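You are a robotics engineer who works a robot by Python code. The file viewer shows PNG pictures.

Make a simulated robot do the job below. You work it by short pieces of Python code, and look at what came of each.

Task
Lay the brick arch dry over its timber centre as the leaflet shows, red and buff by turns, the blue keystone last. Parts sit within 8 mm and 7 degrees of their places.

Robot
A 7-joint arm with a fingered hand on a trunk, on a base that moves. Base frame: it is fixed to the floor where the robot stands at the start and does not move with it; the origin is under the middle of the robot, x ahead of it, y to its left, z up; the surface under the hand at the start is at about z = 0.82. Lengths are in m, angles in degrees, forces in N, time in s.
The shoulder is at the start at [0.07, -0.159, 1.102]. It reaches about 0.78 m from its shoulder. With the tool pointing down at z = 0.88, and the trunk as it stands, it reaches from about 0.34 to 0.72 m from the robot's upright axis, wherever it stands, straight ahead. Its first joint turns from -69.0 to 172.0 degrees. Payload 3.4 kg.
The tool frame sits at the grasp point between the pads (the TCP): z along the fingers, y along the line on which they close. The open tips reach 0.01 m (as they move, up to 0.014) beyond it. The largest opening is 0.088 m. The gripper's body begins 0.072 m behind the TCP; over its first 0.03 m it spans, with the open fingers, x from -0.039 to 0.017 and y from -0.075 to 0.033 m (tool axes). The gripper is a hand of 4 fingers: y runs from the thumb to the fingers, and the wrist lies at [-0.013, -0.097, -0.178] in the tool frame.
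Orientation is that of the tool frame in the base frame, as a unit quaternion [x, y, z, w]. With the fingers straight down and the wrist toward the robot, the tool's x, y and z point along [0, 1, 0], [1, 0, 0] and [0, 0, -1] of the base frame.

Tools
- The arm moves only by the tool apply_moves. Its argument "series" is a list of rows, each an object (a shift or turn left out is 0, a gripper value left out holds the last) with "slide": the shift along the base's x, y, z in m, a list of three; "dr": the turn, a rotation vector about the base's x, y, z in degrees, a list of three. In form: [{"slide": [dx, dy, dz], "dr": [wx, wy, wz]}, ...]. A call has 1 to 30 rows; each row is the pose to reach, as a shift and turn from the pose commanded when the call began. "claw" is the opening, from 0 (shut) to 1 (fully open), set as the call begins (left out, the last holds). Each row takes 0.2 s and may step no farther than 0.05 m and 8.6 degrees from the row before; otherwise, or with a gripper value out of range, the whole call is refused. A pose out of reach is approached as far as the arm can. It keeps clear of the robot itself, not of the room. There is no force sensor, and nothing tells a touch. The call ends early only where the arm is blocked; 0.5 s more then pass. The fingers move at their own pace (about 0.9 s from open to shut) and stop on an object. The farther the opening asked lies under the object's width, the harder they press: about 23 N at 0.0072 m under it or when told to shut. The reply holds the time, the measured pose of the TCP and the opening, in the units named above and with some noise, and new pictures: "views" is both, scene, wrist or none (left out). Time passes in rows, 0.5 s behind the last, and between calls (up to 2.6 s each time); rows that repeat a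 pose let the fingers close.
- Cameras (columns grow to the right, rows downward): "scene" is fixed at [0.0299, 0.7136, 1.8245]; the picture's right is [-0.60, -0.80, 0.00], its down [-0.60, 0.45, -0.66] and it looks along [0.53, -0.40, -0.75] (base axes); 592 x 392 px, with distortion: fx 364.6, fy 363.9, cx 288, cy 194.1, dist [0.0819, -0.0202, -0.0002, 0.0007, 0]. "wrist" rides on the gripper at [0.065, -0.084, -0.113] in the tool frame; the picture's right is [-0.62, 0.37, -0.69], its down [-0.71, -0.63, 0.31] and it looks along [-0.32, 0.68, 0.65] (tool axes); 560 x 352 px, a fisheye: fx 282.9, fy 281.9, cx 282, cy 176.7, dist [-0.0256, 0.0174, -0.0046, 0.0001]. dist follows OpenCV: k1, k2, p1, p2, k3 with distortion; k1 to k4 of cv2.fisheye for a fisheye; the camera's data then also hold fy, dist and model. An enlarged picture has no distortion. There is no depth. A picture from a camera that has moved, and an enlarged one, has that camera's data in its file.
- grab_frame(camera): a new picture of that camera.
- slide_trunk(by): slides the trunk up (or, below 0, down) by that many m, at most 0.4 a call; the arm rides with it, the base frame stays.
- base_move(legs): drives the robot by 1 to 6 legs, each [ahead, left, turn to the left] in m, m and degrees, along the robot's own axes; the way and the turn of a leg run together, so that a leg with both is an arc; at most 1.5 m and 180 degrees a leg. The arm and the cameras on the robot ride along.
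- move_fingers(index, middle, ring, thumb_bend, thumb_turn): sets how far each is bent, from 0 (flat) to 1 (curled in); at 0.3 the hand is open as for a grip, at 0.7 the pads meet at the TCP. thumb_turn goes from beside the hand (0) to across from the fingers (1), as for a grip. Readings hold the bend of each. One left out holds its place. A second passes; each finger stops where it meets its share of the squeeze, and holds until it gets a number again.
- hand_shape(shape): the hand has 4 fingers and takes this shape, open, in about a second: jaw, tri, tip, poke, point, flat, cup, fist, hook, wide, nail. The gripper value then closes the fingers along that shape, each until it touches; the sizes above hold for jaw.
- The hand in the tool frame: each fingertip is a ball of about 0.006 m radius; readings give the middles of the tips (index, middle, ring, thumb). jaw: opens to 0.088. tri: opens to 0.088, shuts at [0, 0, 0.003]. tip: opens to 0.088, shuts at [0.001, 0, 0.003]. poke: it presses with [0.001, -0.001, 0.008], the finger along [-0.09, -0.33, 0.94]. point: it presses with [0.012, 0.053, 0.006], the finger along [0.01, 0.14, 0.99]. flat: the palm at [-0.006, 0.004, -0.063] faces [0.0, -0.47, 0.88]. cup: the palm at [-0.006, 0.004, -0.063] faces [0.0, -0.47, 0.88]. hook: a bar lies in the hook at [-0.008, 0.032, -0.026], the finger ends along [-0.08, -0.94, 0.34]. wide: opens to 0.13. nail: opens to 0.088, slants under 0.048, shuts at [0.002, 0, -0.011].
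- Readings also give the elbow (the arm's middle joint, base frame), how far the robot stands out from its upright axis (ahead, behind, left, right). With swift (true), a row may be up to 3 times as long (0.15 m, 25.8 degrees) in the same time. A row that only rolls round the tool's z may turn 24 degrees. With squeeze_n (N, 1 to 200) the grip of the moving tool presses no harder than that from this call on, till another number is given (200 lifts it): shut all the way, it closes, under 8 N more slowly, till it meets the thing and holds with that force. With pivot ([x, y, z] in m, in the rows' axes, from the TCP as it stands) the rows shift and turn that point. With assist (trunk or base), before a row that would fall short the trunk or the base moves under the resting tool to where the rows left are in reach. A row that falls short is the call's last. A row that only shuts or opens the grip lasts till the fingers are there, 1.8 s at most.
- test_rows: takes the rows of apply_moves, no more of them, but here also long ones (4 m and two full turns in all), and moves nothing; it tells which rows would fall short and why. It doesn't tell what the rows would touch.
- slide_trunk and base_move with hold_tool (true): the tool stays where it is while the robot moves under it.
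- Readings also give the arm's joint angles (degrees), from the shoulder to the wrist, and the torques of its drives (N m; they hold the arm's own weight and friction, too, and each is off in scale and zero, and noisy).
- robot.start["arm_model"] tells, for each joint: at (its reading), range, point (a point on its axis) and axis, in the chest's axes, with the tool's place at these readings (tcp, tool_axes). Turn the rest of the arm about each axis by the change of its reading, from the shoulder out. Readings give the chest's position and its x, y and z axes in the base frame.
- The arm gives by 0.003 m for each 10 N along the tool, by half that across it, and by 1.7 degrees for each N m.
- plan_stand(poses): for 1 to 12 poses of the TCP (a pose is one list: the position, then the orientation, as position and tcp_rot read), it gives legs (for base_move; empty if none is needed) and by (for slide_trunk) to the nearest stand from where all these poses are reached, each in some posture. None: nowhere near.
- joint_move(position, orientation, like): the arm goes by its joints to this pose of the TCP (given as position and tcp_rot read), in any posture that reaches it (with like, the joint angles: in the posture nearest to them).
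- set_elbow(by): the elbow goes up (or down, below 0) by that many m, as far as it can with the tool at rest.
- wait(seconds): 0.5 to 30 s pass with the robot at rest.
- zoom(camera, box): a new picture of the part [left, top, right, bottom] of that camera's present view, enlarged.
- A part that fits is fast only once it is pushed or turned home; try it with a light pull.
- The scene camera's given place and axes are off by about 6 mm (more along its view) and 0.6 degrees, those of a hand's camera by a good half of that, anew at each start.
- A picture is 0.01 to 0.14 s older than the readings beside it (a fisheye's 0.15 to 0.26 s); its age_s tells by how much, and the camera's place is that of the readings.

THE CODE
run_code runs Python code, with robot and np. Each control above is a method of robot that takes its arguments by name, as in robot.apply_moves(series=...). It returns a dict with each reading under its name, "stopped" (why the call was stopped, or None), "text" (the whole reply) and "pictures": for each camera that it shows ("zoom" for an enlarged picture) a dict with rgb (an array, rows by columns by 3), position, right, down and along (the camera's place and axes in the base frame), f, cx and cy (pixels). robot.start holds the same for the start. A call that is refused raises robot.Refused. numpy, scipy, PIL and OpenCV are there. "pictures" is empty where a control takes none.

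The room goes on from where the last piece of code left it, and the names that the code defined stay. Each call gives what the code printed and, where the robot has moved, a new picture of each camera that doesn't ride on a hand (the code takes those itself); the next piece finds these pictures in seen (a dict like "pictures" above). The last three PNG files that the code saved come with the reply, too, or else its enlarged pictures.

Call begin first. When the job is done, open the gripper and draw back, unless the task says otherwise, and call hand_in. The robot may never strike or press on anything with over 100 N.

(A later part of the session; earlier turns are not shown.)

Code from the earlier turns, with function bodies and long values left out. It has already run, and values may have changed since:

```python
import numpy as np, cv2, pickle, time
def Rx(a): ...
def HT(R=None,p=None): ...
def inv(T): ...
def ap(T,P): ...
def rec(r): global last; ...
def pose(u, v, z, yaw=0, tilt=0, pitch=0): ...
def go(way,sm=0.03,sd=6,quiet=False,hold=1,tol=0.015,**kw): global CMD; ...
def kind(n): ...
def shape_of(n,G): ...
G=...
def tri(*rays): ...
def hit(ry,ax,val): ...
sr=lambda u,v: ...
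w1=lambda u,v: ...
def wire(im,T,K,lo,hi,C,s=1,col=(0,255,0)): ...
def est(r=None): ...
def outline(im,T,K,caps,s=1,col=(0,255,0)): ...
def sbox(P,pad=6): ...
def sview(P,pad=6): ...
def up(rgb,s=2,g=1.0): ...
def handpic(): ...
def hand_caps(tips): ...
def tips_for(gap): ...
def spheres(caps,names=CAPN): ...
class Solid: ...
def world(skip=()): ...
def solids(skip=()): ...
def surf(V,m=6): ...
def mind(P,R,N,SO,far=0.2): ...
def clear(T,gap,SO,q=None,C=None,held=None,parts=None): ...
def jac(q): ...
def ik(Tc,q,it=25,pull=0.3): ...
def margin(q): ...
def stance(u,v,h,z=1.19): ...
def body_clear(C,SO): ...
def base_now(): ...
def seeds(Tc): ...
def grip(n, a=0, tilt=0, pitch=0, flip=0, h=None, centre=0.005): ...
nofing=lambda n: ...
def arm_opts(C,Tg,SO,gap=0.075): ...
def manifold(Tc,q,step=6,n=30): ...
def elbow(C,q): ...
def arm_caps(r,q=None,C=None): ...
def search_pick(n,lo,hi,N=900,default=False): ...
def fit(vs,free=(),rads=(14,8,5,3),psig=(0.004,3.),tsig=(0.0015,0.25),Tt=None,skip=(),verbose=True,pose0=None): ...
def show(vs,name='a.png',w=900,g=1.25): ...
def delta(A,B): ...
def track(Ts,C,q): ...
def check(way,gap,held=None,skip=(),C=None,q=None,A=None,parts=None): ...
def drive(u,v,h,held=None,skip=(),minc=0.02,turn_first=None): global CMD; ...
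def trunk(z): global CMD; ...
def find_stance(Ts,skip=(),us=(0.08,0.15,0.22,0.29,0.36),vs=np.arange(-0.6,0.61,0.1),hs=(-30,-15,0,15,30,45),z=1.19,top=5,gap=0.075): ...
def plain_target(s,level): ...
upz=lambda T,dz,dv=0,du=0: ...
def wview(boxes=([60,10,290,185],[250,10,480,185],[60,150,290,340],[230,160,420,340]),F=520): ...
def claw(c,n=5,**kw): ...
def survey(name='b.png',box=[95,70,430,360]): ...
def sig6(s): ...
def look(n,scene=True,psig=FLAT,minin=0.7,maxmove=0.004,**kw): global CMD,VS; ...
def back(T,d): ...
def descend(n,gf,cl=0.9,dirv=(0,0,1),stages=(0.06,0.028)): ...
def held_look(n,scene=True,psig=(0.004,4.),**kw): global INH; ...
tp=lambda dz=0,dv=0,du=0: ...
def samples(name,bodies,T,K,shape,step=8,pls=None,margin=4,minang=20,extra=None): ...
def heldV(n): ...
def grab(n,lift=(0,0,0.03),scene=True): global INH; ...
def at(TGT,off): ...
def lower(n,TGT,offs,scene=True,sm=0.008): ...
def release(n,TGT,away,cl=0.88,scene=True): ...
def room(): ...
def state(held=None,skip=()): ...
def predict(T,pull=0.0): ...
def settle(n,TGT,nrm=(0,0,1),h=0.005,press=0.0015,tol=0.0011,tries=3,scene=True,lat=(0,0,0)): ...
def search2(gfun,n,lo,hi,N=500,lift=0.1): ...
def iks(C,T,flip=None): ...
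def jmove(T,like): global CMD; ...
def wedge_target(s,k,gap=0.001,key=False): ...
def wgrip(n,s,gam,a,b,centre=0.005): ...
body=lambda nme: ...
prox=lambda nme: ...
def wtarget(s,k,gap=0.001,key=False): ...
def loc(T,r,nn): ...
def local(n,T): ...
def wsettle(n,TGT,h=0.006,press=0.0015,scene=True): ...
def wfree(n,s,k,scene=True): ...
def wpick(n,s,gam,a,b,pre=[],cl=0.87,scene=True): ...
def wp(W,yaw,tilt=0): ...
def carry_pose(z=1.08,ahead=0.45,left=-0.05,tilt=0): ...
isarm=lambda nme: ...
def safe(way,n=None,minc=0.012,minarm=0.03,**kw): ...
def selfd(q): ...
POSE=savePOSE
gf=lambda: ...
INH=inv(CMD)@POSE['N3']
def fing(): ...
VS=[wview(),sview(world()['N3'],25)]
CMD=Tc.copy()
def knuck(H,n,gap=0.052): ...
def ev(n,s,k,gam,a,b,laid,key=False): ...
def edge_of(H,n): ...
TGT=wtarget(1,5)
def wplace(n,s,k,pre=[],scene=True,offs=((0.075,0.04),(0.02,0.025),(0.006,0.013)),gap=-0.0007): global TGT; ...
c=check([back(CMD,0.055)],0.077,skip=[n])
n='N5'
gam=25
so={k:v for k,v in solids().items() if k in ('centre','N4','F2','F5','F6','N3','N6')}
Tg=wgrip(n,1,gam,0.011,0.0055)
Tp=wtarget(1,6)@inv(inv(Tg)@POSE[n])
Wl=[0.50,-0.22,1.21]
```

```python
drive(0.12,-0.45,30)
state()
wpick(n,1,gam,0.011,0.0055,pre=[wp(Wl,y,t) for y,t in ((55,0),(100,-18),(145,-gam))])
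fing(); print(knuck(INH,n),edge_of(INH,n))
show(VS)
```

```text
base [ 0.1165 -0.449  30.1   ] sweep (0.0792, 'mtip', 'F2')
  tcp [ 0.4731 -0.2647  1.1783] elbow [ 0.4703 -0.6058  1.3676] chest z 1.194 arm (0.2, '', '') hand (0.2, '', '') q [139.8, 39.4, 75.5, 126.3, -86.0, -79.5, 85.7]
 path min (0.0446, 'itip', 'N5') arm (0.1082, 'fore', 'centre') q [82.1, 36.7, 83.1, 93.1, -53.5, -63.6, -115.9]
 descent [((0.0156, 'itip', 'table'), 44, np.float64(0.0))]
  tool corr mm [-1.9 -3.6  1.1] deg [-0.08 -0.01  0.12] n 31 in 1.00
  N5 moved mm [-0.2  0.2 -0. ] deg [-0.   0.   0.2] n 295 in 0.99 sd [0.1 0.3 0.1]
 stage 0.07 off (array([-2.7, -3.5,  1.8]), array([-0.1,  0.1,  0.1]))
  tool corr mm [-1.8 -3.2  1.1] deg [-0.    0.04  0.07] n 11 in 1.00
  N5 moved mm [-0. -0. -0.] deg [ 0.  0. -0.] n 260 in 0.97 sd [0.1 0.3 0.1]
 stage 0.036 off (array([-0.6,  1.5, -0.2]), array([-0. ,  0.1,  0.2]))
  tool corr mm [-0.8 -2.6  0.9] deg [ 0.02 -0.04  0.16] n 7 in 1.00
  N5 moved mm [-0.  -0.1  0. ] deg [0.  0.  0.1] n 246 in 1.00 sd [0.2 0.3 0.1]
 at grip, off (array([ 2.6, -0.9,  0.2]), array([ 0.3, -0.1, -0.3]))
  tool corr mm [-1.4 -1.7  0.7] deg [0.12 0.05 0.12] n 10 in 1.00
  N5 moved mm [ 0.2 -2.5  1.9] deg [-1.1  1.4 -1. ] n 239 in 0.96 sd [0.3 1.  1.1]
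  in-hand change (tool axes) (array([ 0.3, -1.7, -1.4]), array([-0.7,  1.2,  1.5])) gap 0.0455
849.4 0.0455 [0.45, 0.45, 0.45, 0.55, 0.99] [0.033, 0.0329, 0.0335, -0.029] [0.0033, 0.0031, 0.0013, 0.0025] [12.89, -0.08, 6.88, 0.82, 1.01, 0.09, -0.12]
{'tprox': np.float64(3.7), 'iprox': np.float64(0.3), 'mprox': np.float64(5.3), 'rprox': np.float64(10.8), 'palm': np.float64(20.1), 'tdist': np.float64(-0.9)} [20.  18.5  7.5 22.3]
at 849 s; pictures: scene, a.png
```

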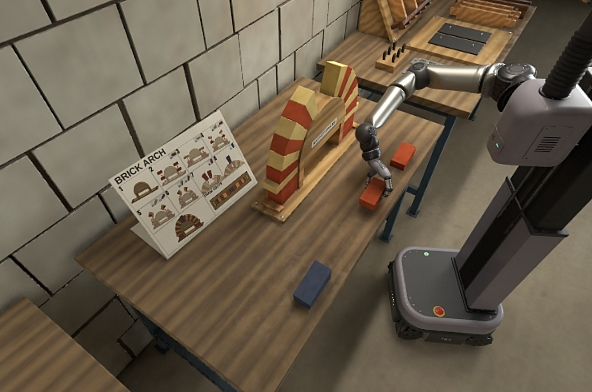

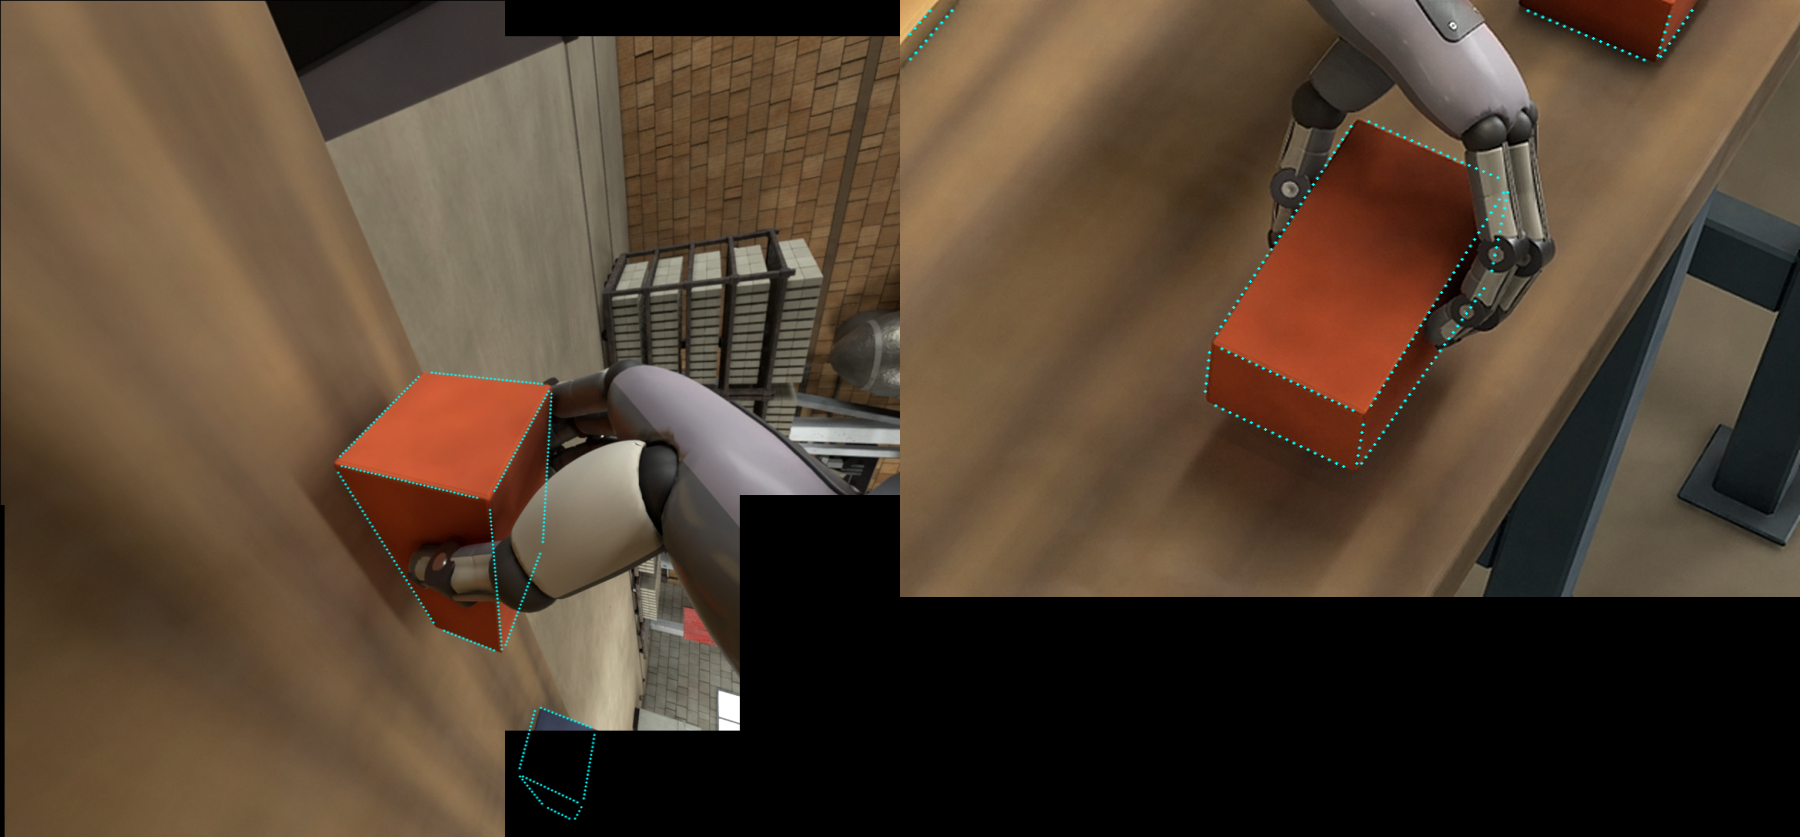

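```python
safe([upz(CMD,0.09,0,-0.02)]+[wp(Wl,y,t) for y,t in ((145,-gam),(100,-18),(55,-10))]+[carry_pose(1.16,0.43,-0.05)],n)
held_look(n)
drive(0.18,-0.04,-15,heldV(n),[n])
wplace(n,1,6,offs=((0.085,0.025),(0.022,0.016),(0.008,0.011)))
show(VS); state(skip=[n])
```

```text
path min (0.0475, 'held', 'table') arm (0.1114, 'fore', 'centre') q [150.6, 40.0, 57.6, 124.4, -83.9, -66.3, 78.0]
  tool corr mm [-1.3 -2.  -0.1] deg [0.17 0.02 0.15] n 967 in 0.87
  N5 moved mm [-1.  -2.2 -1.7] deg [1.2 1.1 0.7] n 228 in 0.99 sd [0.2 0.3 0.3]
  in-hand change (tool axes) (array([-0.4,  0.1,  1.5]), array([ 0.5,  1.4, -0.5])) gap 0.0449
base [  0.1816  -0.0407 -14.4   ] sweep (0.0751, 'rprox', 'N3')
 path min (0.0344, 'held', 'N3') arm (0.1555, 'fore', 'N6') q [122.0, 35.1, 74.6, 66.0, -40.5, -55.1, 24.9]
  tool corr mm [ 1.9 -1.9  1.6] deg [0.13 0.1  0.05] n 639 in 0.91
  N5 moved mm [ 1.2 -2.7  1.9] deg [-0.9  0.2 -0.7] n 232 in 0.97 sd [0.2 0.3 0.3]
  in-hand change (tool axes) (array([-0.3, -0.6, -0.8]), array([-0.4, -1.1,  0.7])) gap 0.044
('u,rad,tan mm', array([ 3.2, 86.6, 27.8]), 'deg', array([-1.1, -0.6, -0.3]))
 path min (0.0189, 'held', 'N3') arm (0.0952, 'fore', 'N6') q [115.2, 41.1, 74.9, 76.3, -43.0, -46.6, 23.1]
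  tool corr mm [ 3.1 -2.4  0.4] deg [ 0.17  0.06 -0.02] n 682 in 0.92
  N5 moved mm [ 3.  -2.4  0.2] deg [0.1 0.  0.1] n 226 in 1.00 sd [0.2 0.2 0.2]
  in-hand change (tool axes) (array([-0.2, -0. ,  0.1]), array([ 0.1, -0.1, -0.1])) gap 0.044
('u,rad,tan mm', array([-1.3, 21.1, 14.3]), 'deg', array([0.3, 0.3, 0.1]))
  in-hand change (tool axes) (array([-0.5,  0.1,  0. ]), array([-0. , -0.1, -0.8])) gap 0.0442
 at [-0.0001 -0.0091  0.0101] brick off (array([-0.4,  0.1, -0.6]), array([-0.2, -0.7,  0.3])) tq [13.6, -1.41, 7.06, -2.41, 0.77]
  in-hand change (tool axes) (array([-0.1,  0.2,  0.3]), array([ 0.1,  0. , -0.2])) gap 0.0442
 at [-0.     -0.0055  0.003 ] brick off (array([ 0.4,  0. , -0.6]), array([-0.2,  0.1,  0.4])) tq [13.25, -1.36, 6.8, -2.4, 0.76]
  in-hand change (tool axes) (array([0.1, 0.1, 0.1]), array([ 0.1,  0.2, -0. ])) gap 0.0442
 seated ('u,rad,tan mm', array([1. , 0.4, 0.1]), 'deg', array([0.2, 0.5, 0. ])) tq [13.73, -1.93, 6.67, -1.88, 0.68]
  tcp [ 0.758  -0.2043  1.1799] elbow [ 0.3812 -0.4215  1.2739] chest z 1.187 arm (0.0774, 'fore', 'N6') hand (0.0338, 'flange', 'N6') q [114.4, 40.6, 72.8, 78.5, -44.0, -43.0, 24.5]
at 873 s; pictures: scene, a.png
```

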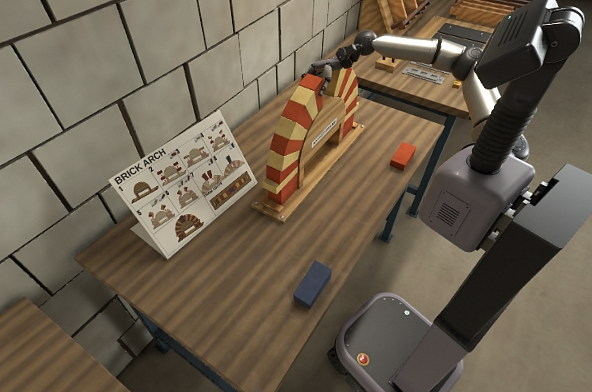

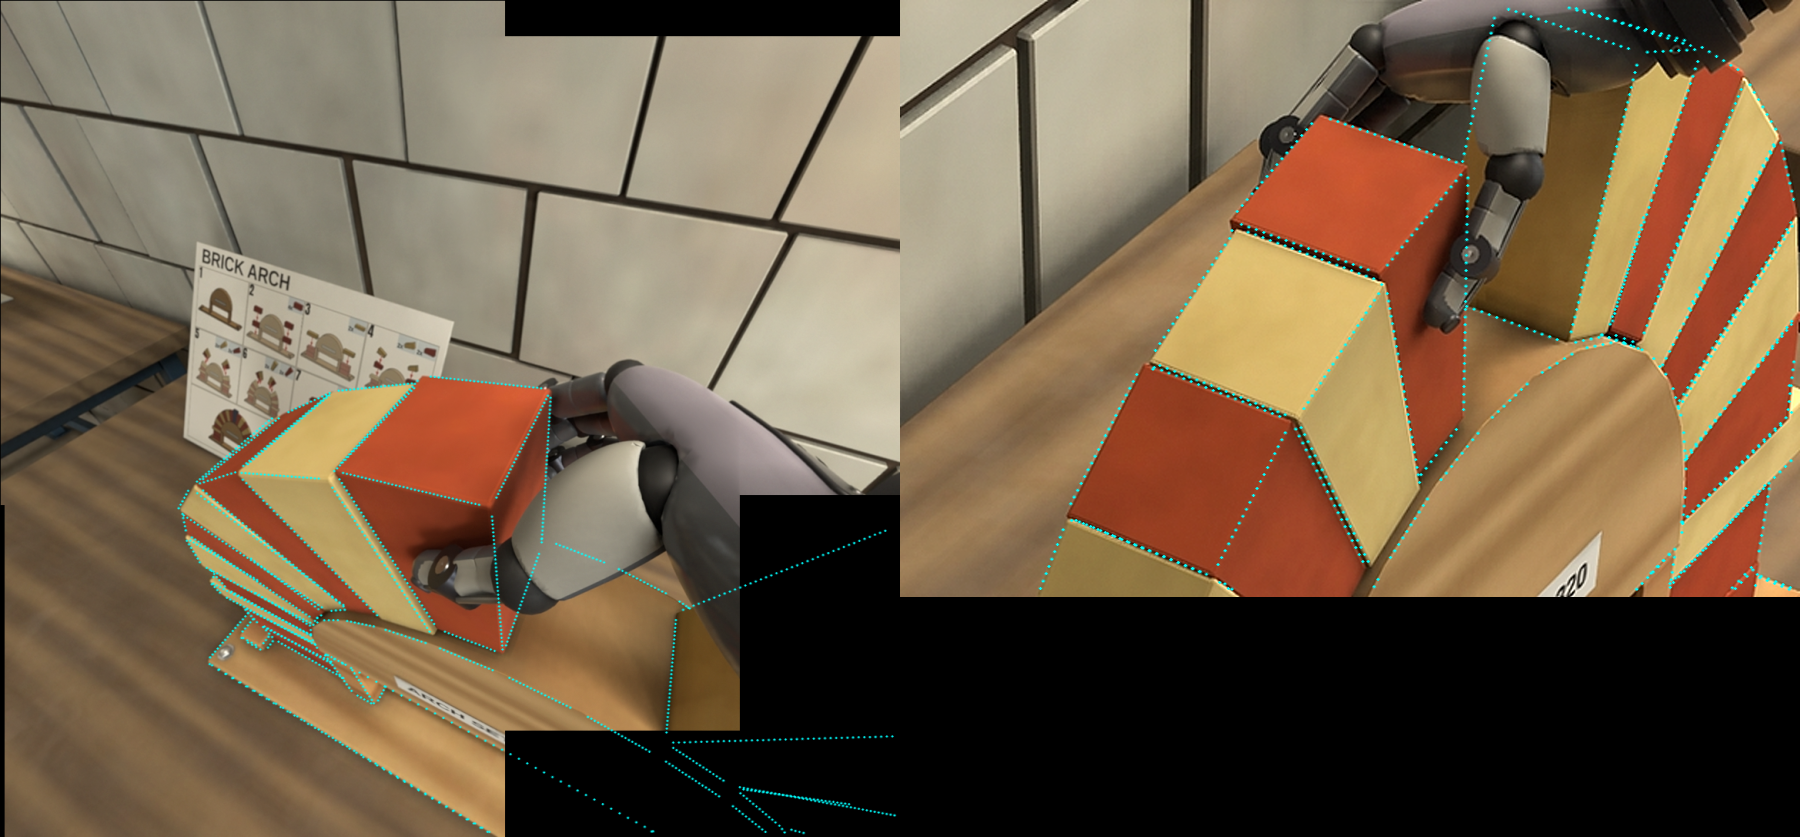

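```python
bed=TGT[:3,:3]@Rx(-6)@np.array([0,0,1.]); rad=TGT[:3,1]
def joint(a,b):
    # gaps (mm) between b's lower bed corners and a's upper bed plane
    Ta,Tb=POSE[a],POSE[b]; Va=shape_of(a,G); Vb=ap(inv(Ta)@Tb,shape_of(b,G))
    top=Va[Va[:,2]>0]; nn=Rx(6)@np.array([0,0,1.]); low=Vb[shape_of(b,G)[:,2]<0]
    return ((low-top[0])@nn*1e3).round(1)
print('before',joint('N3','N5'),'earlier joints',joint('N4','N3'),joint('F2','N4'),joint('F5','N6'))
go(HT(None,-bed*0.001-rad*0.001-np.array([0.0008,0,0]))@CMD,quiet=True,tol=0.008); held_look(n,psig=(0.001,1.))
print(local(n,TGT),joint('N3','N5'),last['joint torques'])
```

```text
before [1.1 1.5 0.2 0.6] earlier joints [0.5 0.8 0.7 1. ] [-0.2 -0.   0.1  0.3] [0.7 1.3 0.3 0.9]
  tool corr mm [ 2.8 -2.7  0.4] deg [0.3  0.12 0.03] n 739 in 0.93
  N5 moved mm [ 2.8 -2.7  0.5] deg [ 0.3  0.1 -0.1] n 194 in 0.97 sd [0.2 0.2 0.2]
  in-hand change (tool axes) (array([-0.1,  0. , -0.1]), array([-0.2,  0. ,  0.1])) gap 0.0442
('u,rad,tan mm', array([1.1, 0.2, 0. ]), 'deg', array([0.3, 0.3, 0.1])) [0.8 1.3 0.2 0.8] [13.38, -1.78, 6.59, -1.2, 0.8, 0.83, 0.06]
at 873 s; pictures: scene, 1931_zoom.png, 1932_zoom.png, 1933_zoom.png
```

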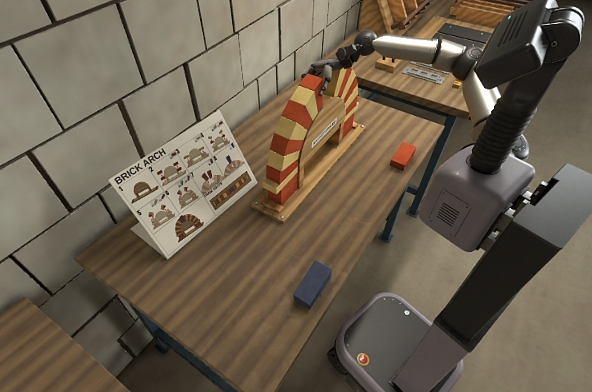

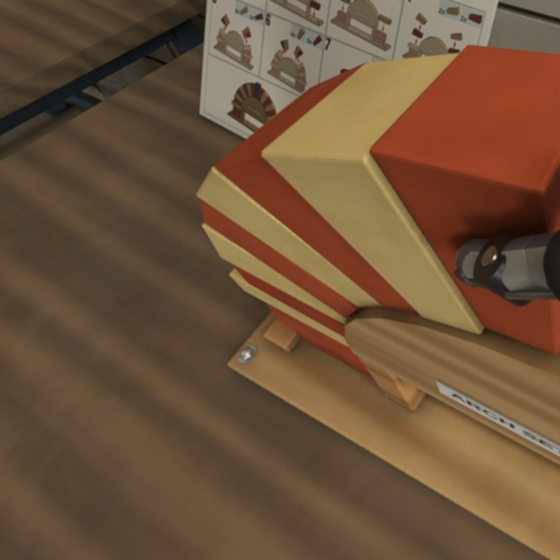

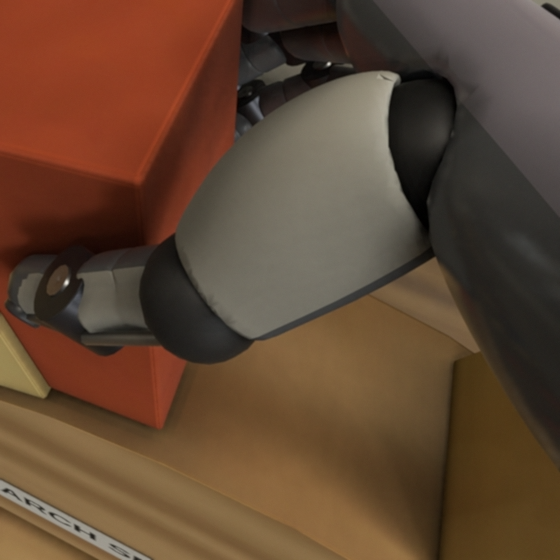

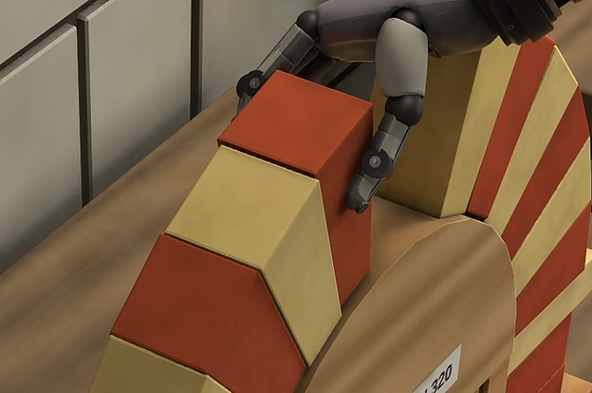

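```python
c=check([back(CMD,0.055)],0.077,skip=[n]); print(c)
assert c[0][0][0]>0.008
wfree(n,1,6); print(joint('N3','N5')); show(VS); state()
```

```text
[((0.0351, 'itip', 'N3'), 57, np.float64(0.0))]
  tool corr mm [ 2.2 -2.6  0.8] deg [ 0.13  0.14 -0.03] n 723 in 0.91
  N5 moved mm [-1.7 -0.6 -1.5] deg [-0.7 -0.1 -2. ] n 193 in 0.92 sd [0.2 0.3 0.3]
PLACED N5 ('u,rad,tan mm', array([-0.6, -2. , -1.6]), 'deg', array([-0.4, -1.7, -0.4]))
[ 0.7 -0.   1.9  1.2]
  tcp [ 0.7584 -0.2401  1.2154] elbow [ 0.3776 -0.4196  1.2811] chest z 1.187 arm (0.1123, 'fore', 'N6') hand (0.0389, 'palm', 'N6') q [116.1, 40.8, 74.7, 70.5, -40.4, -51.6, 19.8]
at 877 s; pictures: scene, a.png
```

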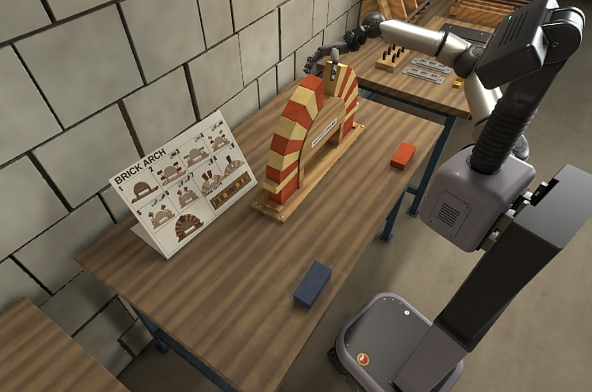

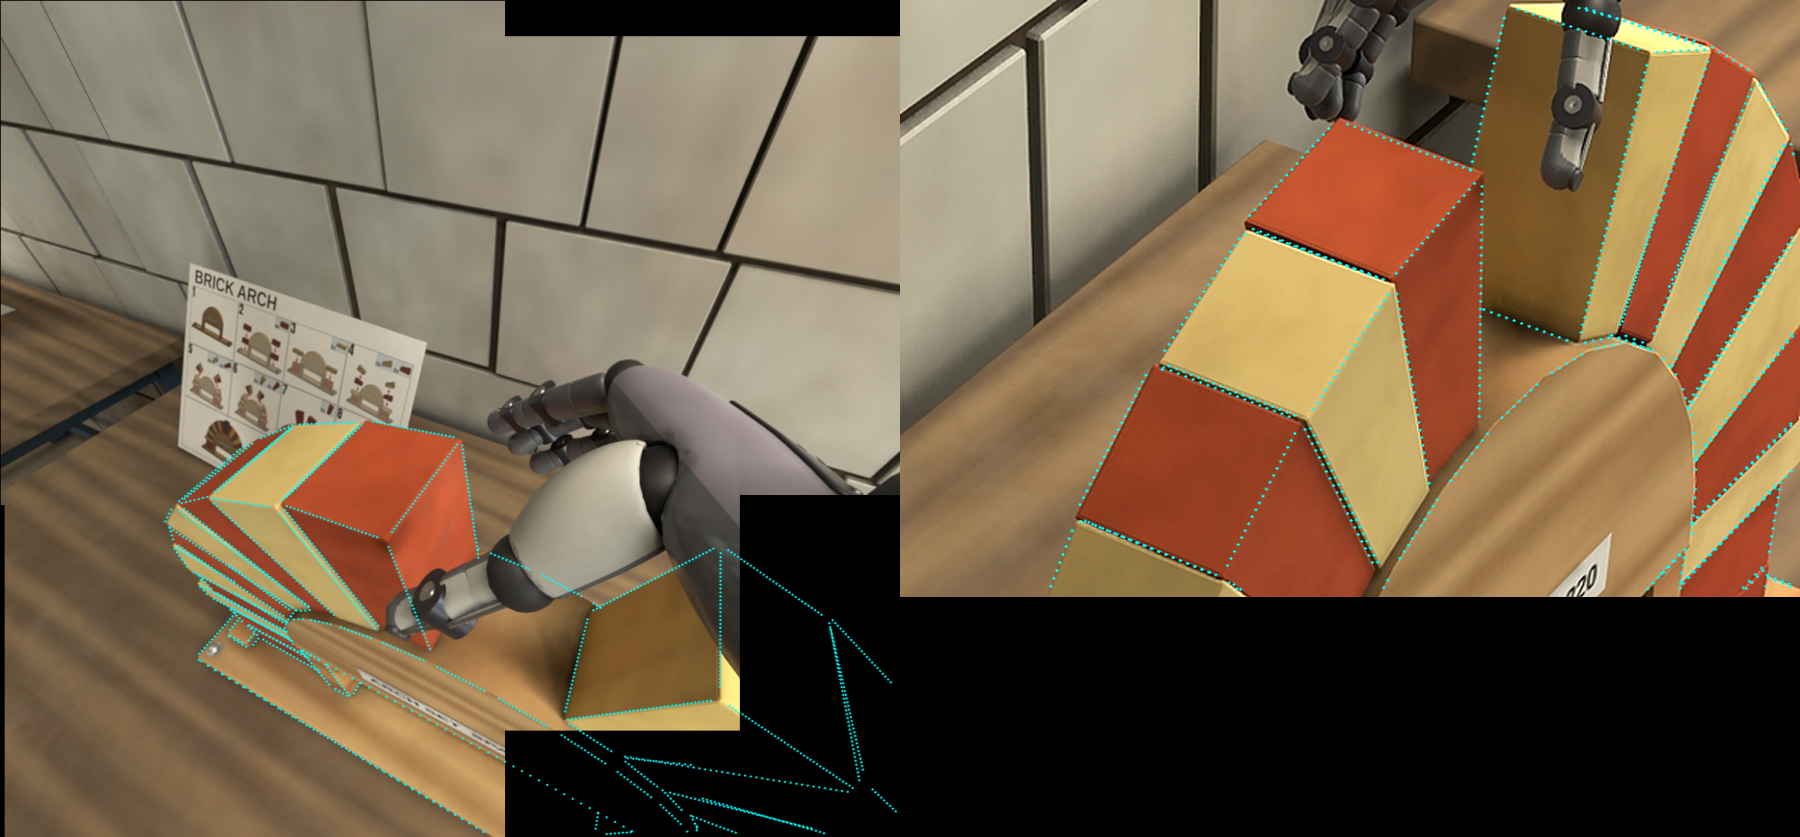

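```python
safe([upz(back(CMD,0.015),0.035),upz(back(CMD,0.015),0.035,0,-0.15),carry_pose(1.18,0.41,-0.04)])
n='N7'
so={k:v for k,v in solids().items() if k in ('centre','N4','F5','N3','N6','N5')}
soL={k:so[k] for k in ('N5','N3')}
for g_ in (38,41,44,47):
    for a_,b_ in ((0.012,0.010),(0.016,0.009),(0.016,0.011),(0.020,0.009)):
        e=ev(n,-1,6,g_,a_,b_,so); print(g_,a_,b_,e,ev(n,-1,6,g_,a_,b_,soL)['place'])
```

```text
path min (0.0221, 'itip', 'N5') arm (0.1257, 'fore', 'N6') q [149.9, 41.5, 65.6, 125.7, -81.1, -73.5, 79.2]
38 0.012 0.01 {'kn': {'tprox': 9.4, 'iprox': 10.8, 'mprox': 4.5, 'rprox': 1.3}, 'edge': 7.3, 'place': (0.011, 'palm', 'N5'), 'pick': 0.0145} (0.011, 'palm', 'N5')
38 0.016 0.009 {'kn': {'tprox': 8.1, 'iprox': 9.9, 'mprox': 3.9, 'rprox': 3.3}, 'edge': 8.7, 'place': (0.0148, 'palm', 'N5'), 'pick': 0.014} (0.0148, 'palm', 'N5')
38 0.016 0.011 {'kn': {'tprox': 10.0, 'iprox': 11.2, 'mprox': 4.8, 'rprox': 3.3}, 'edge': 6.8, 'place': (0.0138, 'palm', 'N5'), 'pick': 0.016} (0.0138, 'palm', 'N5')
38 0.02 0.009 {'kn': {'tprox': 7.7, 'iprox': 9.6, 'mprox': 3.7, 'rprox': 5.2}, 'edge': 9.2, 'place': (0.0162, 'rtip', 'N6'), 'pick': 0.0144} (0.0182, 'palm', 'N5')
41 0.012 0.01 {'kn': {'tprox': 7.8, 'iprox': 10.3, 'mprox': 3.8, 'rprox': 1.6}, 'edge': 6.9, 'place': (0.0148, 'palm', 'N5'), 'pick': 0.0139} (0.0148, 'palm', 'N5')
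41 0.016 0.009 {'kn': {'tprox': 6.4, 'iprox': 9.5, 'mprox': 3.0, 'rprox': 3.5}, 'edge': 8.3, 'place': (0.0152, 'rtip', 'N6'), 'pick': 0.0133} (0.0186, 'palm', 'N5')
41 0.016 0.011 {'kn': {'tprox': 8.4, 'iprox': 10.7, 'mprox': 4.1, 'rprox': 3.5}, 'edge': 6.3, 'place': (0.0172, 'rtip', 'N6'), 'pick': 0.0153} (0.0175, 'iprox', 'N5')
41 0.02 0.009 {'kn': {'tprox': 6.0, 'iprox': 9.2, 'mprox': 2.8, 'rprox': 5.4}, 'edge': 8.7, 'place': (0.0156, 'rtip', 'N6'), 'pick': 0.0137} (0.0215, 'iprox', 'N5')
44 0.012 0.01 {'kn': {'tprox': 6.1, 'iprox': 9.9, 'mprox': 2.8, 'rprox': 1.8}, 'edge': 6.5, 'place': (0.0153, 'rtip', 'N6'), 'pick': 0.0132} (0.0186, 'palm', 'N5')
44 0.016 0.009 {'kn': {'tprox': 4.7, 'iprox': 9.0, 'mprox': 2.1, 'rprox': 3.6}, 'edge': 7.9, 'place': (0.0147, 'rtip', 'N6'), 'pick': 0.0127} (0.0221, 'iprox', 'N5')
44 0.016 0.011 {'kn': {'tprox': 6.6, 'iprox': 10.2, 'mprox': 3.1, 'rprox': 3.6}, 'edge': 5.9, 'place': (0.0166, 'rtip', 'N6'), 'pick': 0.0147} (0.0205, 'iprox', 'N5')
44 0.02 0.009 {'kn': {'tprox': 4.5, 'iprox': 8.8, 'mprox': 2.2, 'rprox': 5.4}, 'edge': 8.3, 'place': (0.0151, 'rtip', 'N6'), 'pick': 0.0131} (0.0246, 'iprox', 'N5')
47 0.012 0.01 {'kn': {'tprox': 4.3, 'iprox': 9.4, 'mprox': 1.7, 'rprox': 2.0}, 'edge': 6.0, 'place': (0.0148, 'rtip', 'N6'), 'pick': 0.0126} (0.0222, 'iprox', 'N5')
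47 0.016 0.009 {'kn': {'tprox': 2.9, 'iprox': 8.6, 'mprox': 1.4, 'rprox': 3.7}, 'edge': 7.5, 'place': (0.0142, 'rtip', 'N6'), 'pick': 0.0121} (0.0252, 'iprox', 'N5')
47 0.016 0.011 {'kn': {'tprox': 4.8, 'iprox': 9.7, 'mprox': 2.2, 'rprox': 3.7}, 'edge': 5.5, 'place': (0.0161, 'rtip', 'N6'), 'pick': 0.0141} (0.0236, 'iprox', 'N5')
47 0.02 0.009 {'kn': {'tprox': 3.0, 'iprox': 8.3, 'mprox': 1.9, 'rprox': 5.5}, 'edge': 7.9, 'place': (0.0146, 'rtip', 'N6'), 'pick': 0.0125} (0.0277, 'iprox', 'N5')
at 883 s; pictures: scene
```

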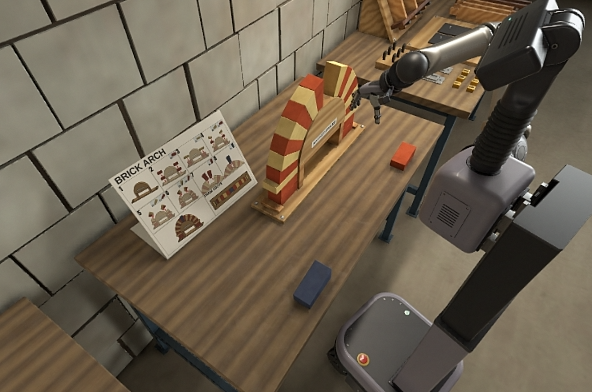

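```python
gam,a_,b_=41,0.016,0.010
Tg=wgrip(n,-1,gam,a_,b_); Tp=wtarget(-1,6)@inv(inv(Tg)@POSE[n])
for r in find_stance([pose(0.55,-0.43,1.08,0,10),upz(Tg,0.12),Tg],skip=[n],us=(0.08,0.12,0.16,0.2),vs=np.arange(-0.3,0.15,0.06),hs=(-30,-15,0),top=4): print(r)
print()
for r in find_stance([upz(Tp,0.125,0,-0.12),upz(Tp,0.125),Tp,back(Tp,0.055)],skip=[n],us=(0.12,0.16,0.2,0.24),vs=np.arange(-0.2,0.25,0.06),hs=(-30,-15,0),top=4): print(r)
drive(0.15,0.0,-22)
wpick(n,-1,gam,a_,b_,pre=[pose(0.55,-0.43,1.08,0,10)])
fing(); print(knuck(INH,n),edge_of(INH,n))
show(VS)
```

```text
(54.6, (0.08, -0.06, -30), [[107, 44, 77, 84, -75, -52, 11], [93, 54, 68, 72, -25, -51, -28], [78, 44, 65, 57, -12, -49, -47]])
(51.9, (0.16, 0.0, -30), [[108, 61, 77, 92, -72, -55, 1], [94, 65, 66, 71, -25, -60, -36], [78, 54, 63, 55, -9, -58, -55]])
(50.9, (0.12, 0.0, -15), [[109, 77, 78, 93, -77, -60, 3], [96, 81, 66, 72, -27, -61, -35], [78, 68, 58, 56, -1, -57, -59]])
(49.8, (0.12, -0.06, -30), [[108, 52, 77, 94, -77, -52, 14], [95, 62, 66, 81, -28, -49, -28], [81, 52, 62, 67, -11, -45, -50]])

(26.3, (0.24, 0.1, -30), [[126, 41, 93, 91, -101, -89, 8], [122, 16, 88, 53, -101, -79, -3], [113, 26, 83, 76, -110, -71, 14], [117, 22, 86, 72, -107, -76, 12]])
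(22.4, (0.24, 0.04, -30), [[127, 36, 95, 95, -100, -93, 17], [123, 13, 89, 60, -102, -83, 6], [114, 22, 84, 81, -111, -75, 22], [118, 17, 87, 76, -107, -80, 20]])
(20.4, (0.24, 0.16, -15), [[127, 63, 95, 93, -106, -95, -2], [123, 41, 89, 62, -107, -83, -8], [114, 53, 82, 83, -113, -73, 6], [117, 48, 85, 81, -111, -79, 6]])
(19.9, (0.2, 0.1, -15), [[126, 54, 94, 92, -107, -95, 7], [122, 30, 88, 55, -107, -83, -3], [113, 42, 82, 78, -114, -74, 13], [116, 37, 85, 74, -111, -80, 11]])
base [  0.1545   0.0043 -21.8   ] sweep (0.1129, 'iprox', 'N3')
 path min (0.0416, 'rtip', 'N7') arm (0.1783, 'fore', 'N7') q [99.4, 73.6, 52.8, 72.8, -16.9, -57.0, -44.3]
 descent [((0.0143, 'rtip', 'table'), 59, np.float64(0.0))]
  tool corr mm [-0.2 -1.7  1.5] deg [ 0.07  0.04 -0.02] n 924 in 0.88
  N7 moved mm [ 0.4 -0.7 -0. ] deg [0.  0.  0.1] n 230 in 0.89 sd [0.1 0.2 0.1]
 stage 0.07 off (array([-0.7,  0.8,  3.6]), array([ 0.3, -0.1, -0. ]))
  tool corr mm [-0.3 -0.9  2.1] deg [0.17 0.03 0.02] n 832 in 0.85
  N7 moved mm [-0.  -0.2 -0. ] deg [ 0.  0. -0.] n 228 in 0.91 sd [0.1 0.2 0.1]
 stage 0.036 off (array([-0.3, -0.1, -1.8]), array([-0.2, -0.1,  0. ]))
  tool corr mm [-0.5 -1.9  2.3] deg [-0.01 -0.03 -0.1 ] n 741 in 0.89
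  N7 moved mm [ 0.1 -0.1 -0. ] deg [0. 0. 0.] n 235 in 0.93 sd [0.1 0.2 0.1]
 at grip, off (array([-0.4, -0.6, -0.3]), array([ 0.1,  0.2, -0. ]))
  tool corr mm [-0.1 -2.5  0.6] deg [-0.04 -0.12 -0.01] n 840 in 0.85
  N7 moved mm [ 0.1 -3.3  1.3] deg [-2.2  1.  -0.6] n 205 in 1.00 sd [0.2 0.3 0.3]
  in-hand change (tool axes) (array([-0.1,  0.2, -1. ]), array([ 0.4, -2.2,  1.1])) gap 0.045
897.5 0.045 [0.46, 0.46, 0.46, 0.55, 1.0] [0.0324, 0.0322, 0.0332, -0.0303] [0.0029, 0.0033, -0.0002, 0.0034] [10.4, 0.59, 5.16, -1.54, 1.04, -0.58, 0.08]
{'tprox': np.float64(4.2), 'iprox': np.float64(8.0), 'mprox': np.float64(1.4), 'rprox': np.float64(2.8), 'palm': np.float64(22.1), 'tdist': np.float64(-1.4)} [ 8.6 20.1 19.4 12.7]
at 898 s; pictures: scene, a.png
```

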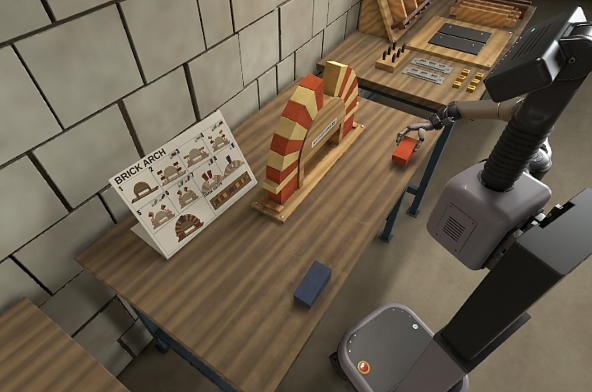

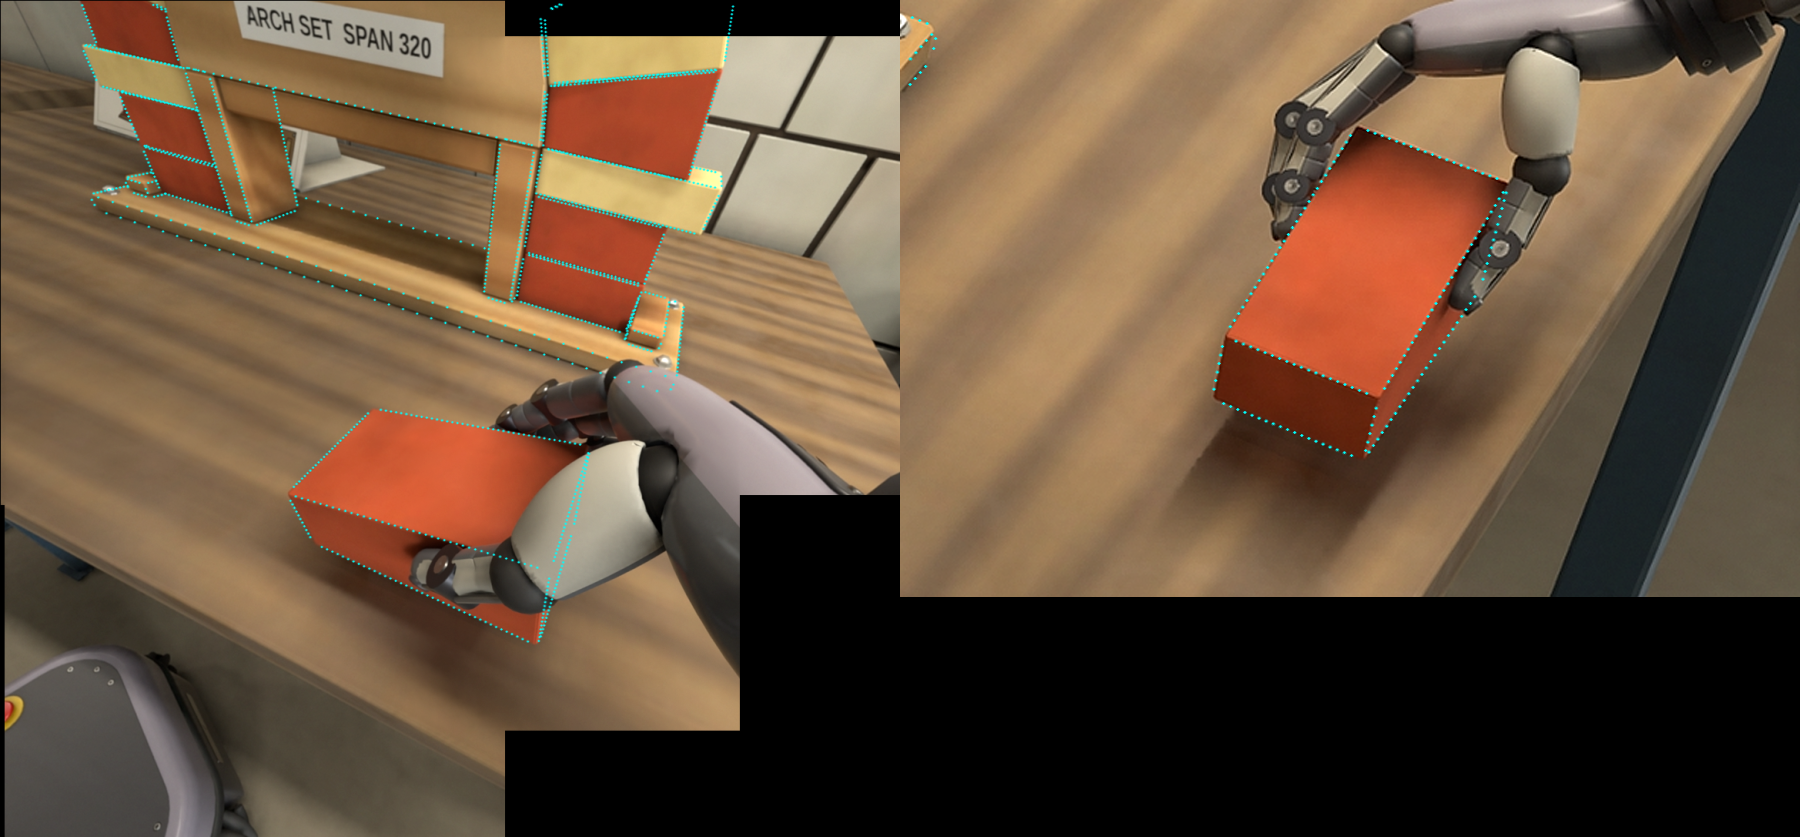

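```python
safe([upz(CMD,0.10),pose(0.55,-0.36,1.17,0,5)],n); held_look(n)
drive(0.235,0.08,-30,heldV(n),[n])
TGT=wtarget(-1,6,-0.0012)
o0=loc(TGT,0.095,0.022)
print(check([at(TGT,o0+[-0.12,0,0]),at(TGT,o0),at(TGT,loc(TGT,0.05,0.016)),at(TGT,loc(TGT,0.022,0.012)),at(TGT,loc(TGT,0.008,0.008))],0.056,heldV(n),[n]))
safe([at(TGT,o0+[-0.12,0,0])],n); held_look(n)
safe([at(TGT,o0)],n,minc=0.015,sm=0.02); held_look(n); print(local(n,TGT))
show(VS); state(skip=[n])
```

```text
path min (0.0465, 'held', 'table') arm (0.176, 'fore', 'table') q [142.5, 62.6, 56.8, 103.9, -70.8, -62.4, 17.3]
  tool corr mm [ 1.  -1.2  0.5] deg [ 0.11 -0.03  0.07] n 1051 in 0.85
  N7 moved mm [ 1.  -0.   0.3] deg [ 1.6  0.1 -0.8] n 218 in 0.92 sd [0.2 0.4 0.4]
  in-hand change (tool axes) (array([ 1.1, -0. ,  0.3]), array([0.1, 1.5, 0.8])) gap 0.0449
base [  0.233    0.0745 -29.9   ] sweep (0.1084, 'iprox', 'N6')
[((0.071, 'held', 'N6'), 30, np.float64(0.0)), ((0.0319, 'held', 'N6'), 30, np.float64(0.0)), ((0.0215, 'held', 'N6'), 37, np.float64(0.0)), ((0.0145, 'held', 'N6'), 40, np.float64(0.0)), ((0.0073, 'held', 'centre'), 42, np.float64(0.0))]
 path min (0.071, 'held', 'N6') arm (0.2, '', '') q [149.3, 35.6, 60.4, 94.7, -81.4, -69.3, 12.1]
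  tool corr mm [ 0.4 -3.4 -0.1] deg [-0.01  0.18 -0.02] n 754 in 0.88
  N7 moved mm [ 0.1 -2.9 -0.5] deg [0.1 0.  0.9] n 192 in 0.95 sd [0.3 0.5 0.4]
  in-hand change (tool axes) (array([ 0.6, -0.2,  0.1]), array([-0.6,  0.1, -0.7])) gap 0.0448
 path min (0.0319, 'held', 'N6') arm (0.1919, 'fore', 'N5') q [134.7, 13.9, 61.9, 61.1, -78.9, -66.6, 3.5]
  tool corr mm [ 2.2 -2.3 -0.5] deg [0.07 0.18 0.22] n 853 in 0.92
  N7 moved mm [ 2.1 -2.1 -0.5] deg [1.  0.3 0.1] n 168 in 0.75 sd [0.4 0.7 0.4]
  in-hand change (tool axes) (array([ 0.1, -0. , -0.1]), array([0.2, 0.9, 0.1])) gap 0.0448
('u,rad,tan mm', array([ 0. , 92.1, 23.3]), 'deg', array([-0.8, -0.2, -0. ]))
  tcp [ 0.7574 -0.2863  1.2732] elbow [ 0.3764 -0.2365  1.3653] chest z 1.18 arm (0.1918, 'fore', 'N5') hand (0.1052, 'palm', 'N5') q [134.7, 13.9, 61.9, 61.1, -78.9, -66.6, 3.5]
at 909 s; pictures: scene, a.png
```

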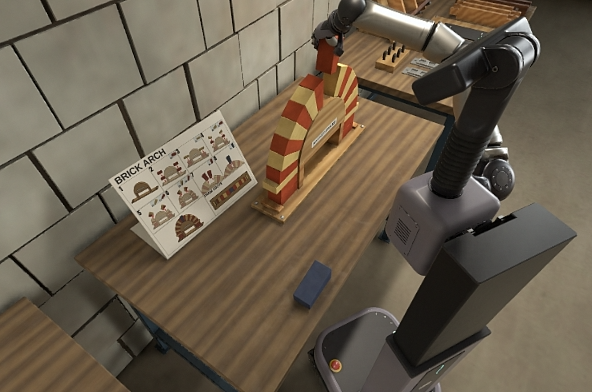

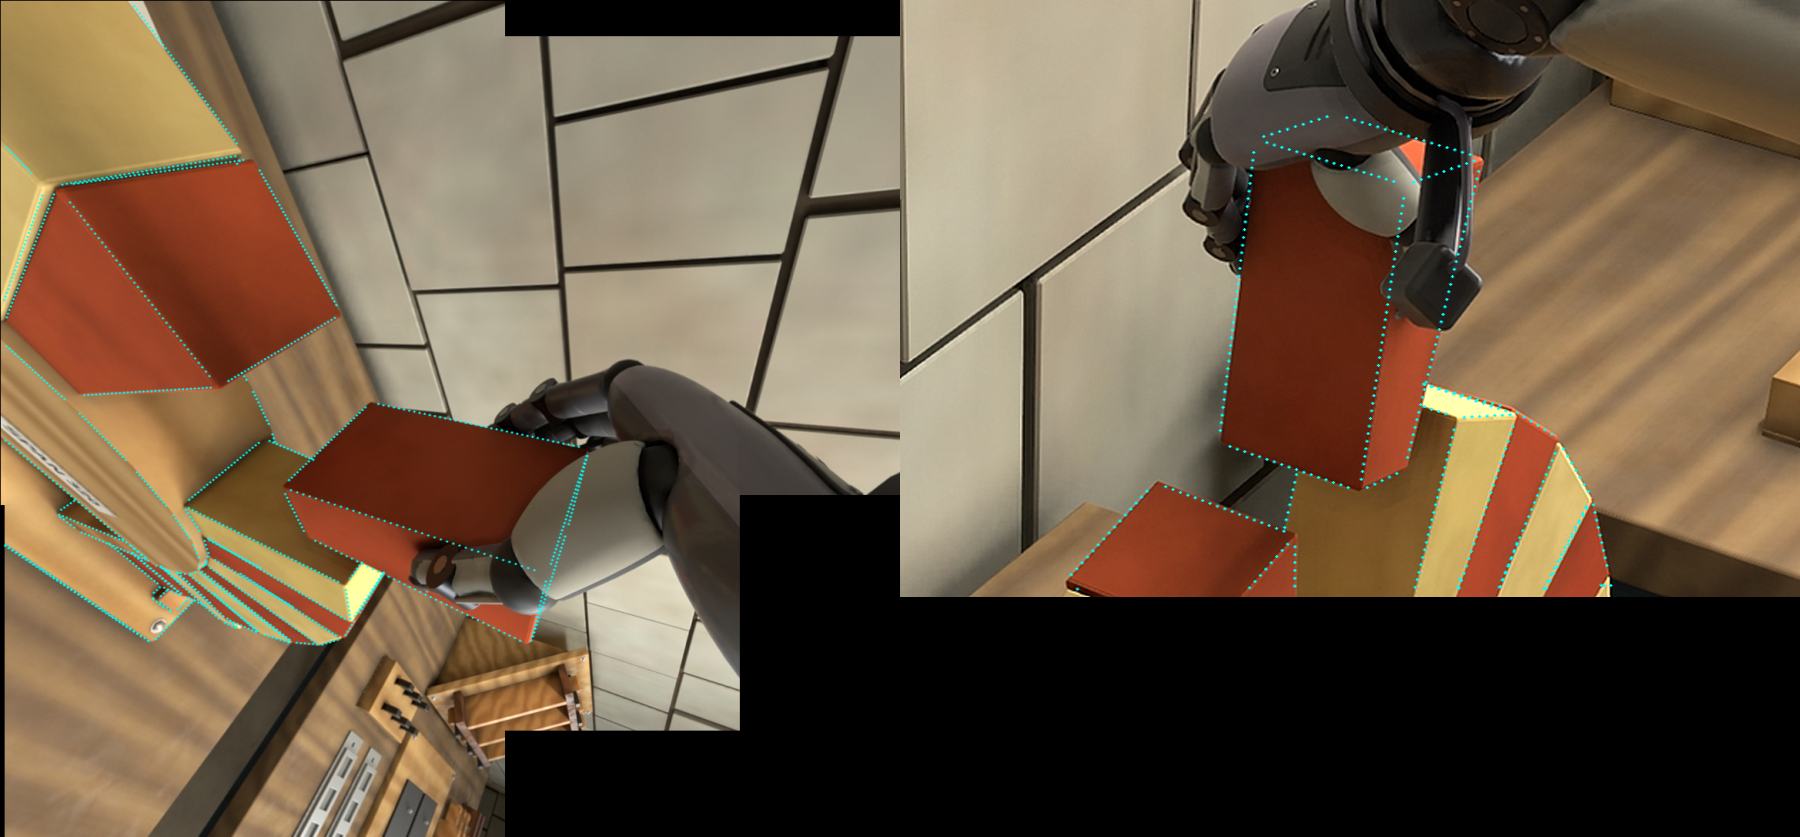

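```python
safe([at(TGT,loc(TGT,0.05,0.016))],n,minc=0.012,sm=0.015); held_look(n,psig=(0.001,1.)); print(local(n,TGT))
safe([at(TGT,loc(TGT,0.022,0.012))],n,minc=0.008,sm=0.01); held_look(n,psig=(0.001,1.)); print(local(n,TGT)); state(skip=[n])
lower(n,TGT,[loc(TGT,0.009,0.008)])
wsettle(n,TGT,h=0.005)
print(joint('N6','N7'))
show(VS); state(skip=[n])
```

```text
path min (0.0215, 'held', 'N6') arm (0.1493, 'fore', 'N5') q [134.6, 15.8, 58.3, 69.6, -81.7, -62.0, 10.0]
  tool corr mm [ 2.2 -2.2  1.7] deg [-0.03  0.14  0.14] n 927 in 0.93
  N7 moved mm [ 2.2 -2.3  1.6] deg [ 0.2  0.2 -0.2] n 151 in 0.94 sd [0.3 0.5 0.5]
  in-hand change (tool axes) (array([-0.1,  0. ,  0.1]), array([0.2, 0.2, 0.2])) gap 0.0448
('u,rad,tan mm', array([ 1. , 54.5, 17.2]), 'deg', array([-0.3, -0.5,  0.1]))
 path min (0.0145, 'held', 'N6') arm (0.1237, 'fore', 'N5') q [132.9, 17.4, 56.9, 75.1, -86.1, -58.6, 15.2]
  tool corr mm [ 2.4 -1.1 -0.1] deg [-0.05  0.23  0.15] n 876 in 0.91
  N7 moved mm [ 2.3 -1.  -0.3] deg [-0.2  0.2  0.1] n 136 in 0.93 sd [0.3 0.5 0.5]
  in-hand change (tool axes) (array([ 0.3, -0.1,  0.1]), array([ 0. , -0.1,  0. ])) gap 0.0448
('u,rad,tan mm', array([ 0.2, 20. , 10.8]), 'deg', array([ 0.1, -0. ,  0.1]))
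  tcp [ 0.7569 -0.2846  1.1997] elbow [ 0.3707 -0.2555  1.3564] chest z 1.182 arm (0.1242, 'fore', 'N5') hand (0.0331, 'palm', 'N5') q [132.9, 17.4, 56.9, 75.1, -86.1, -58.6, 15.2]
  in-hand change (tool axes) (array([ 0. , -0. , -0.1]), array([-0.1,  0.1,  0. ])) gap 0.0448
 at [0.     0.006  0.0105] brick off (array([-0.6, -0.4, -2.2]), array([0.2, 0.1, 0.4])) tq [13.97, 0.51, 4.51, -4.85, -0.89]
  in-hand change (tool axes) (array([ 0.2, -0.1,  0.1]), array([ 0.1,  0.1, -0.1])) gap 0.0448
 at [0.     0.0045 0.0027] brick off (array([ 1. ,  0.3, -0. ]), array([-0. ,  0. ,  0.3])) tq [13.31, 0.76, 4.55, -5.3, -0.71]
  in-hand change (tool axes) (array([-0.4, -0.9, -0.7]), array([0.9, 0.2, 0.7])) gap 0.0453
 seated ('u,rad,tan mm', array([0. , 1.6, 0.5]), 'deg', array([-0.1, -1.2,  0. ])) tq [12.77, 1.94, 3.81, -5.46, -0.97]
[0.9 0.2 2.1 1.5]
  tcp [ 0.7591 -0.2896  1.1799] elbow [ 0.3718 -0.2577  1.3515] chest z 1.18 arm (0.1045, 'fore', 'N5') hand (0.019, 'palm', 'N5') q [132.1, 18.1, 54.8, 77.2, -88.1, -55.8, 17.5]
at 914 s; pictures: scene, a.png
```

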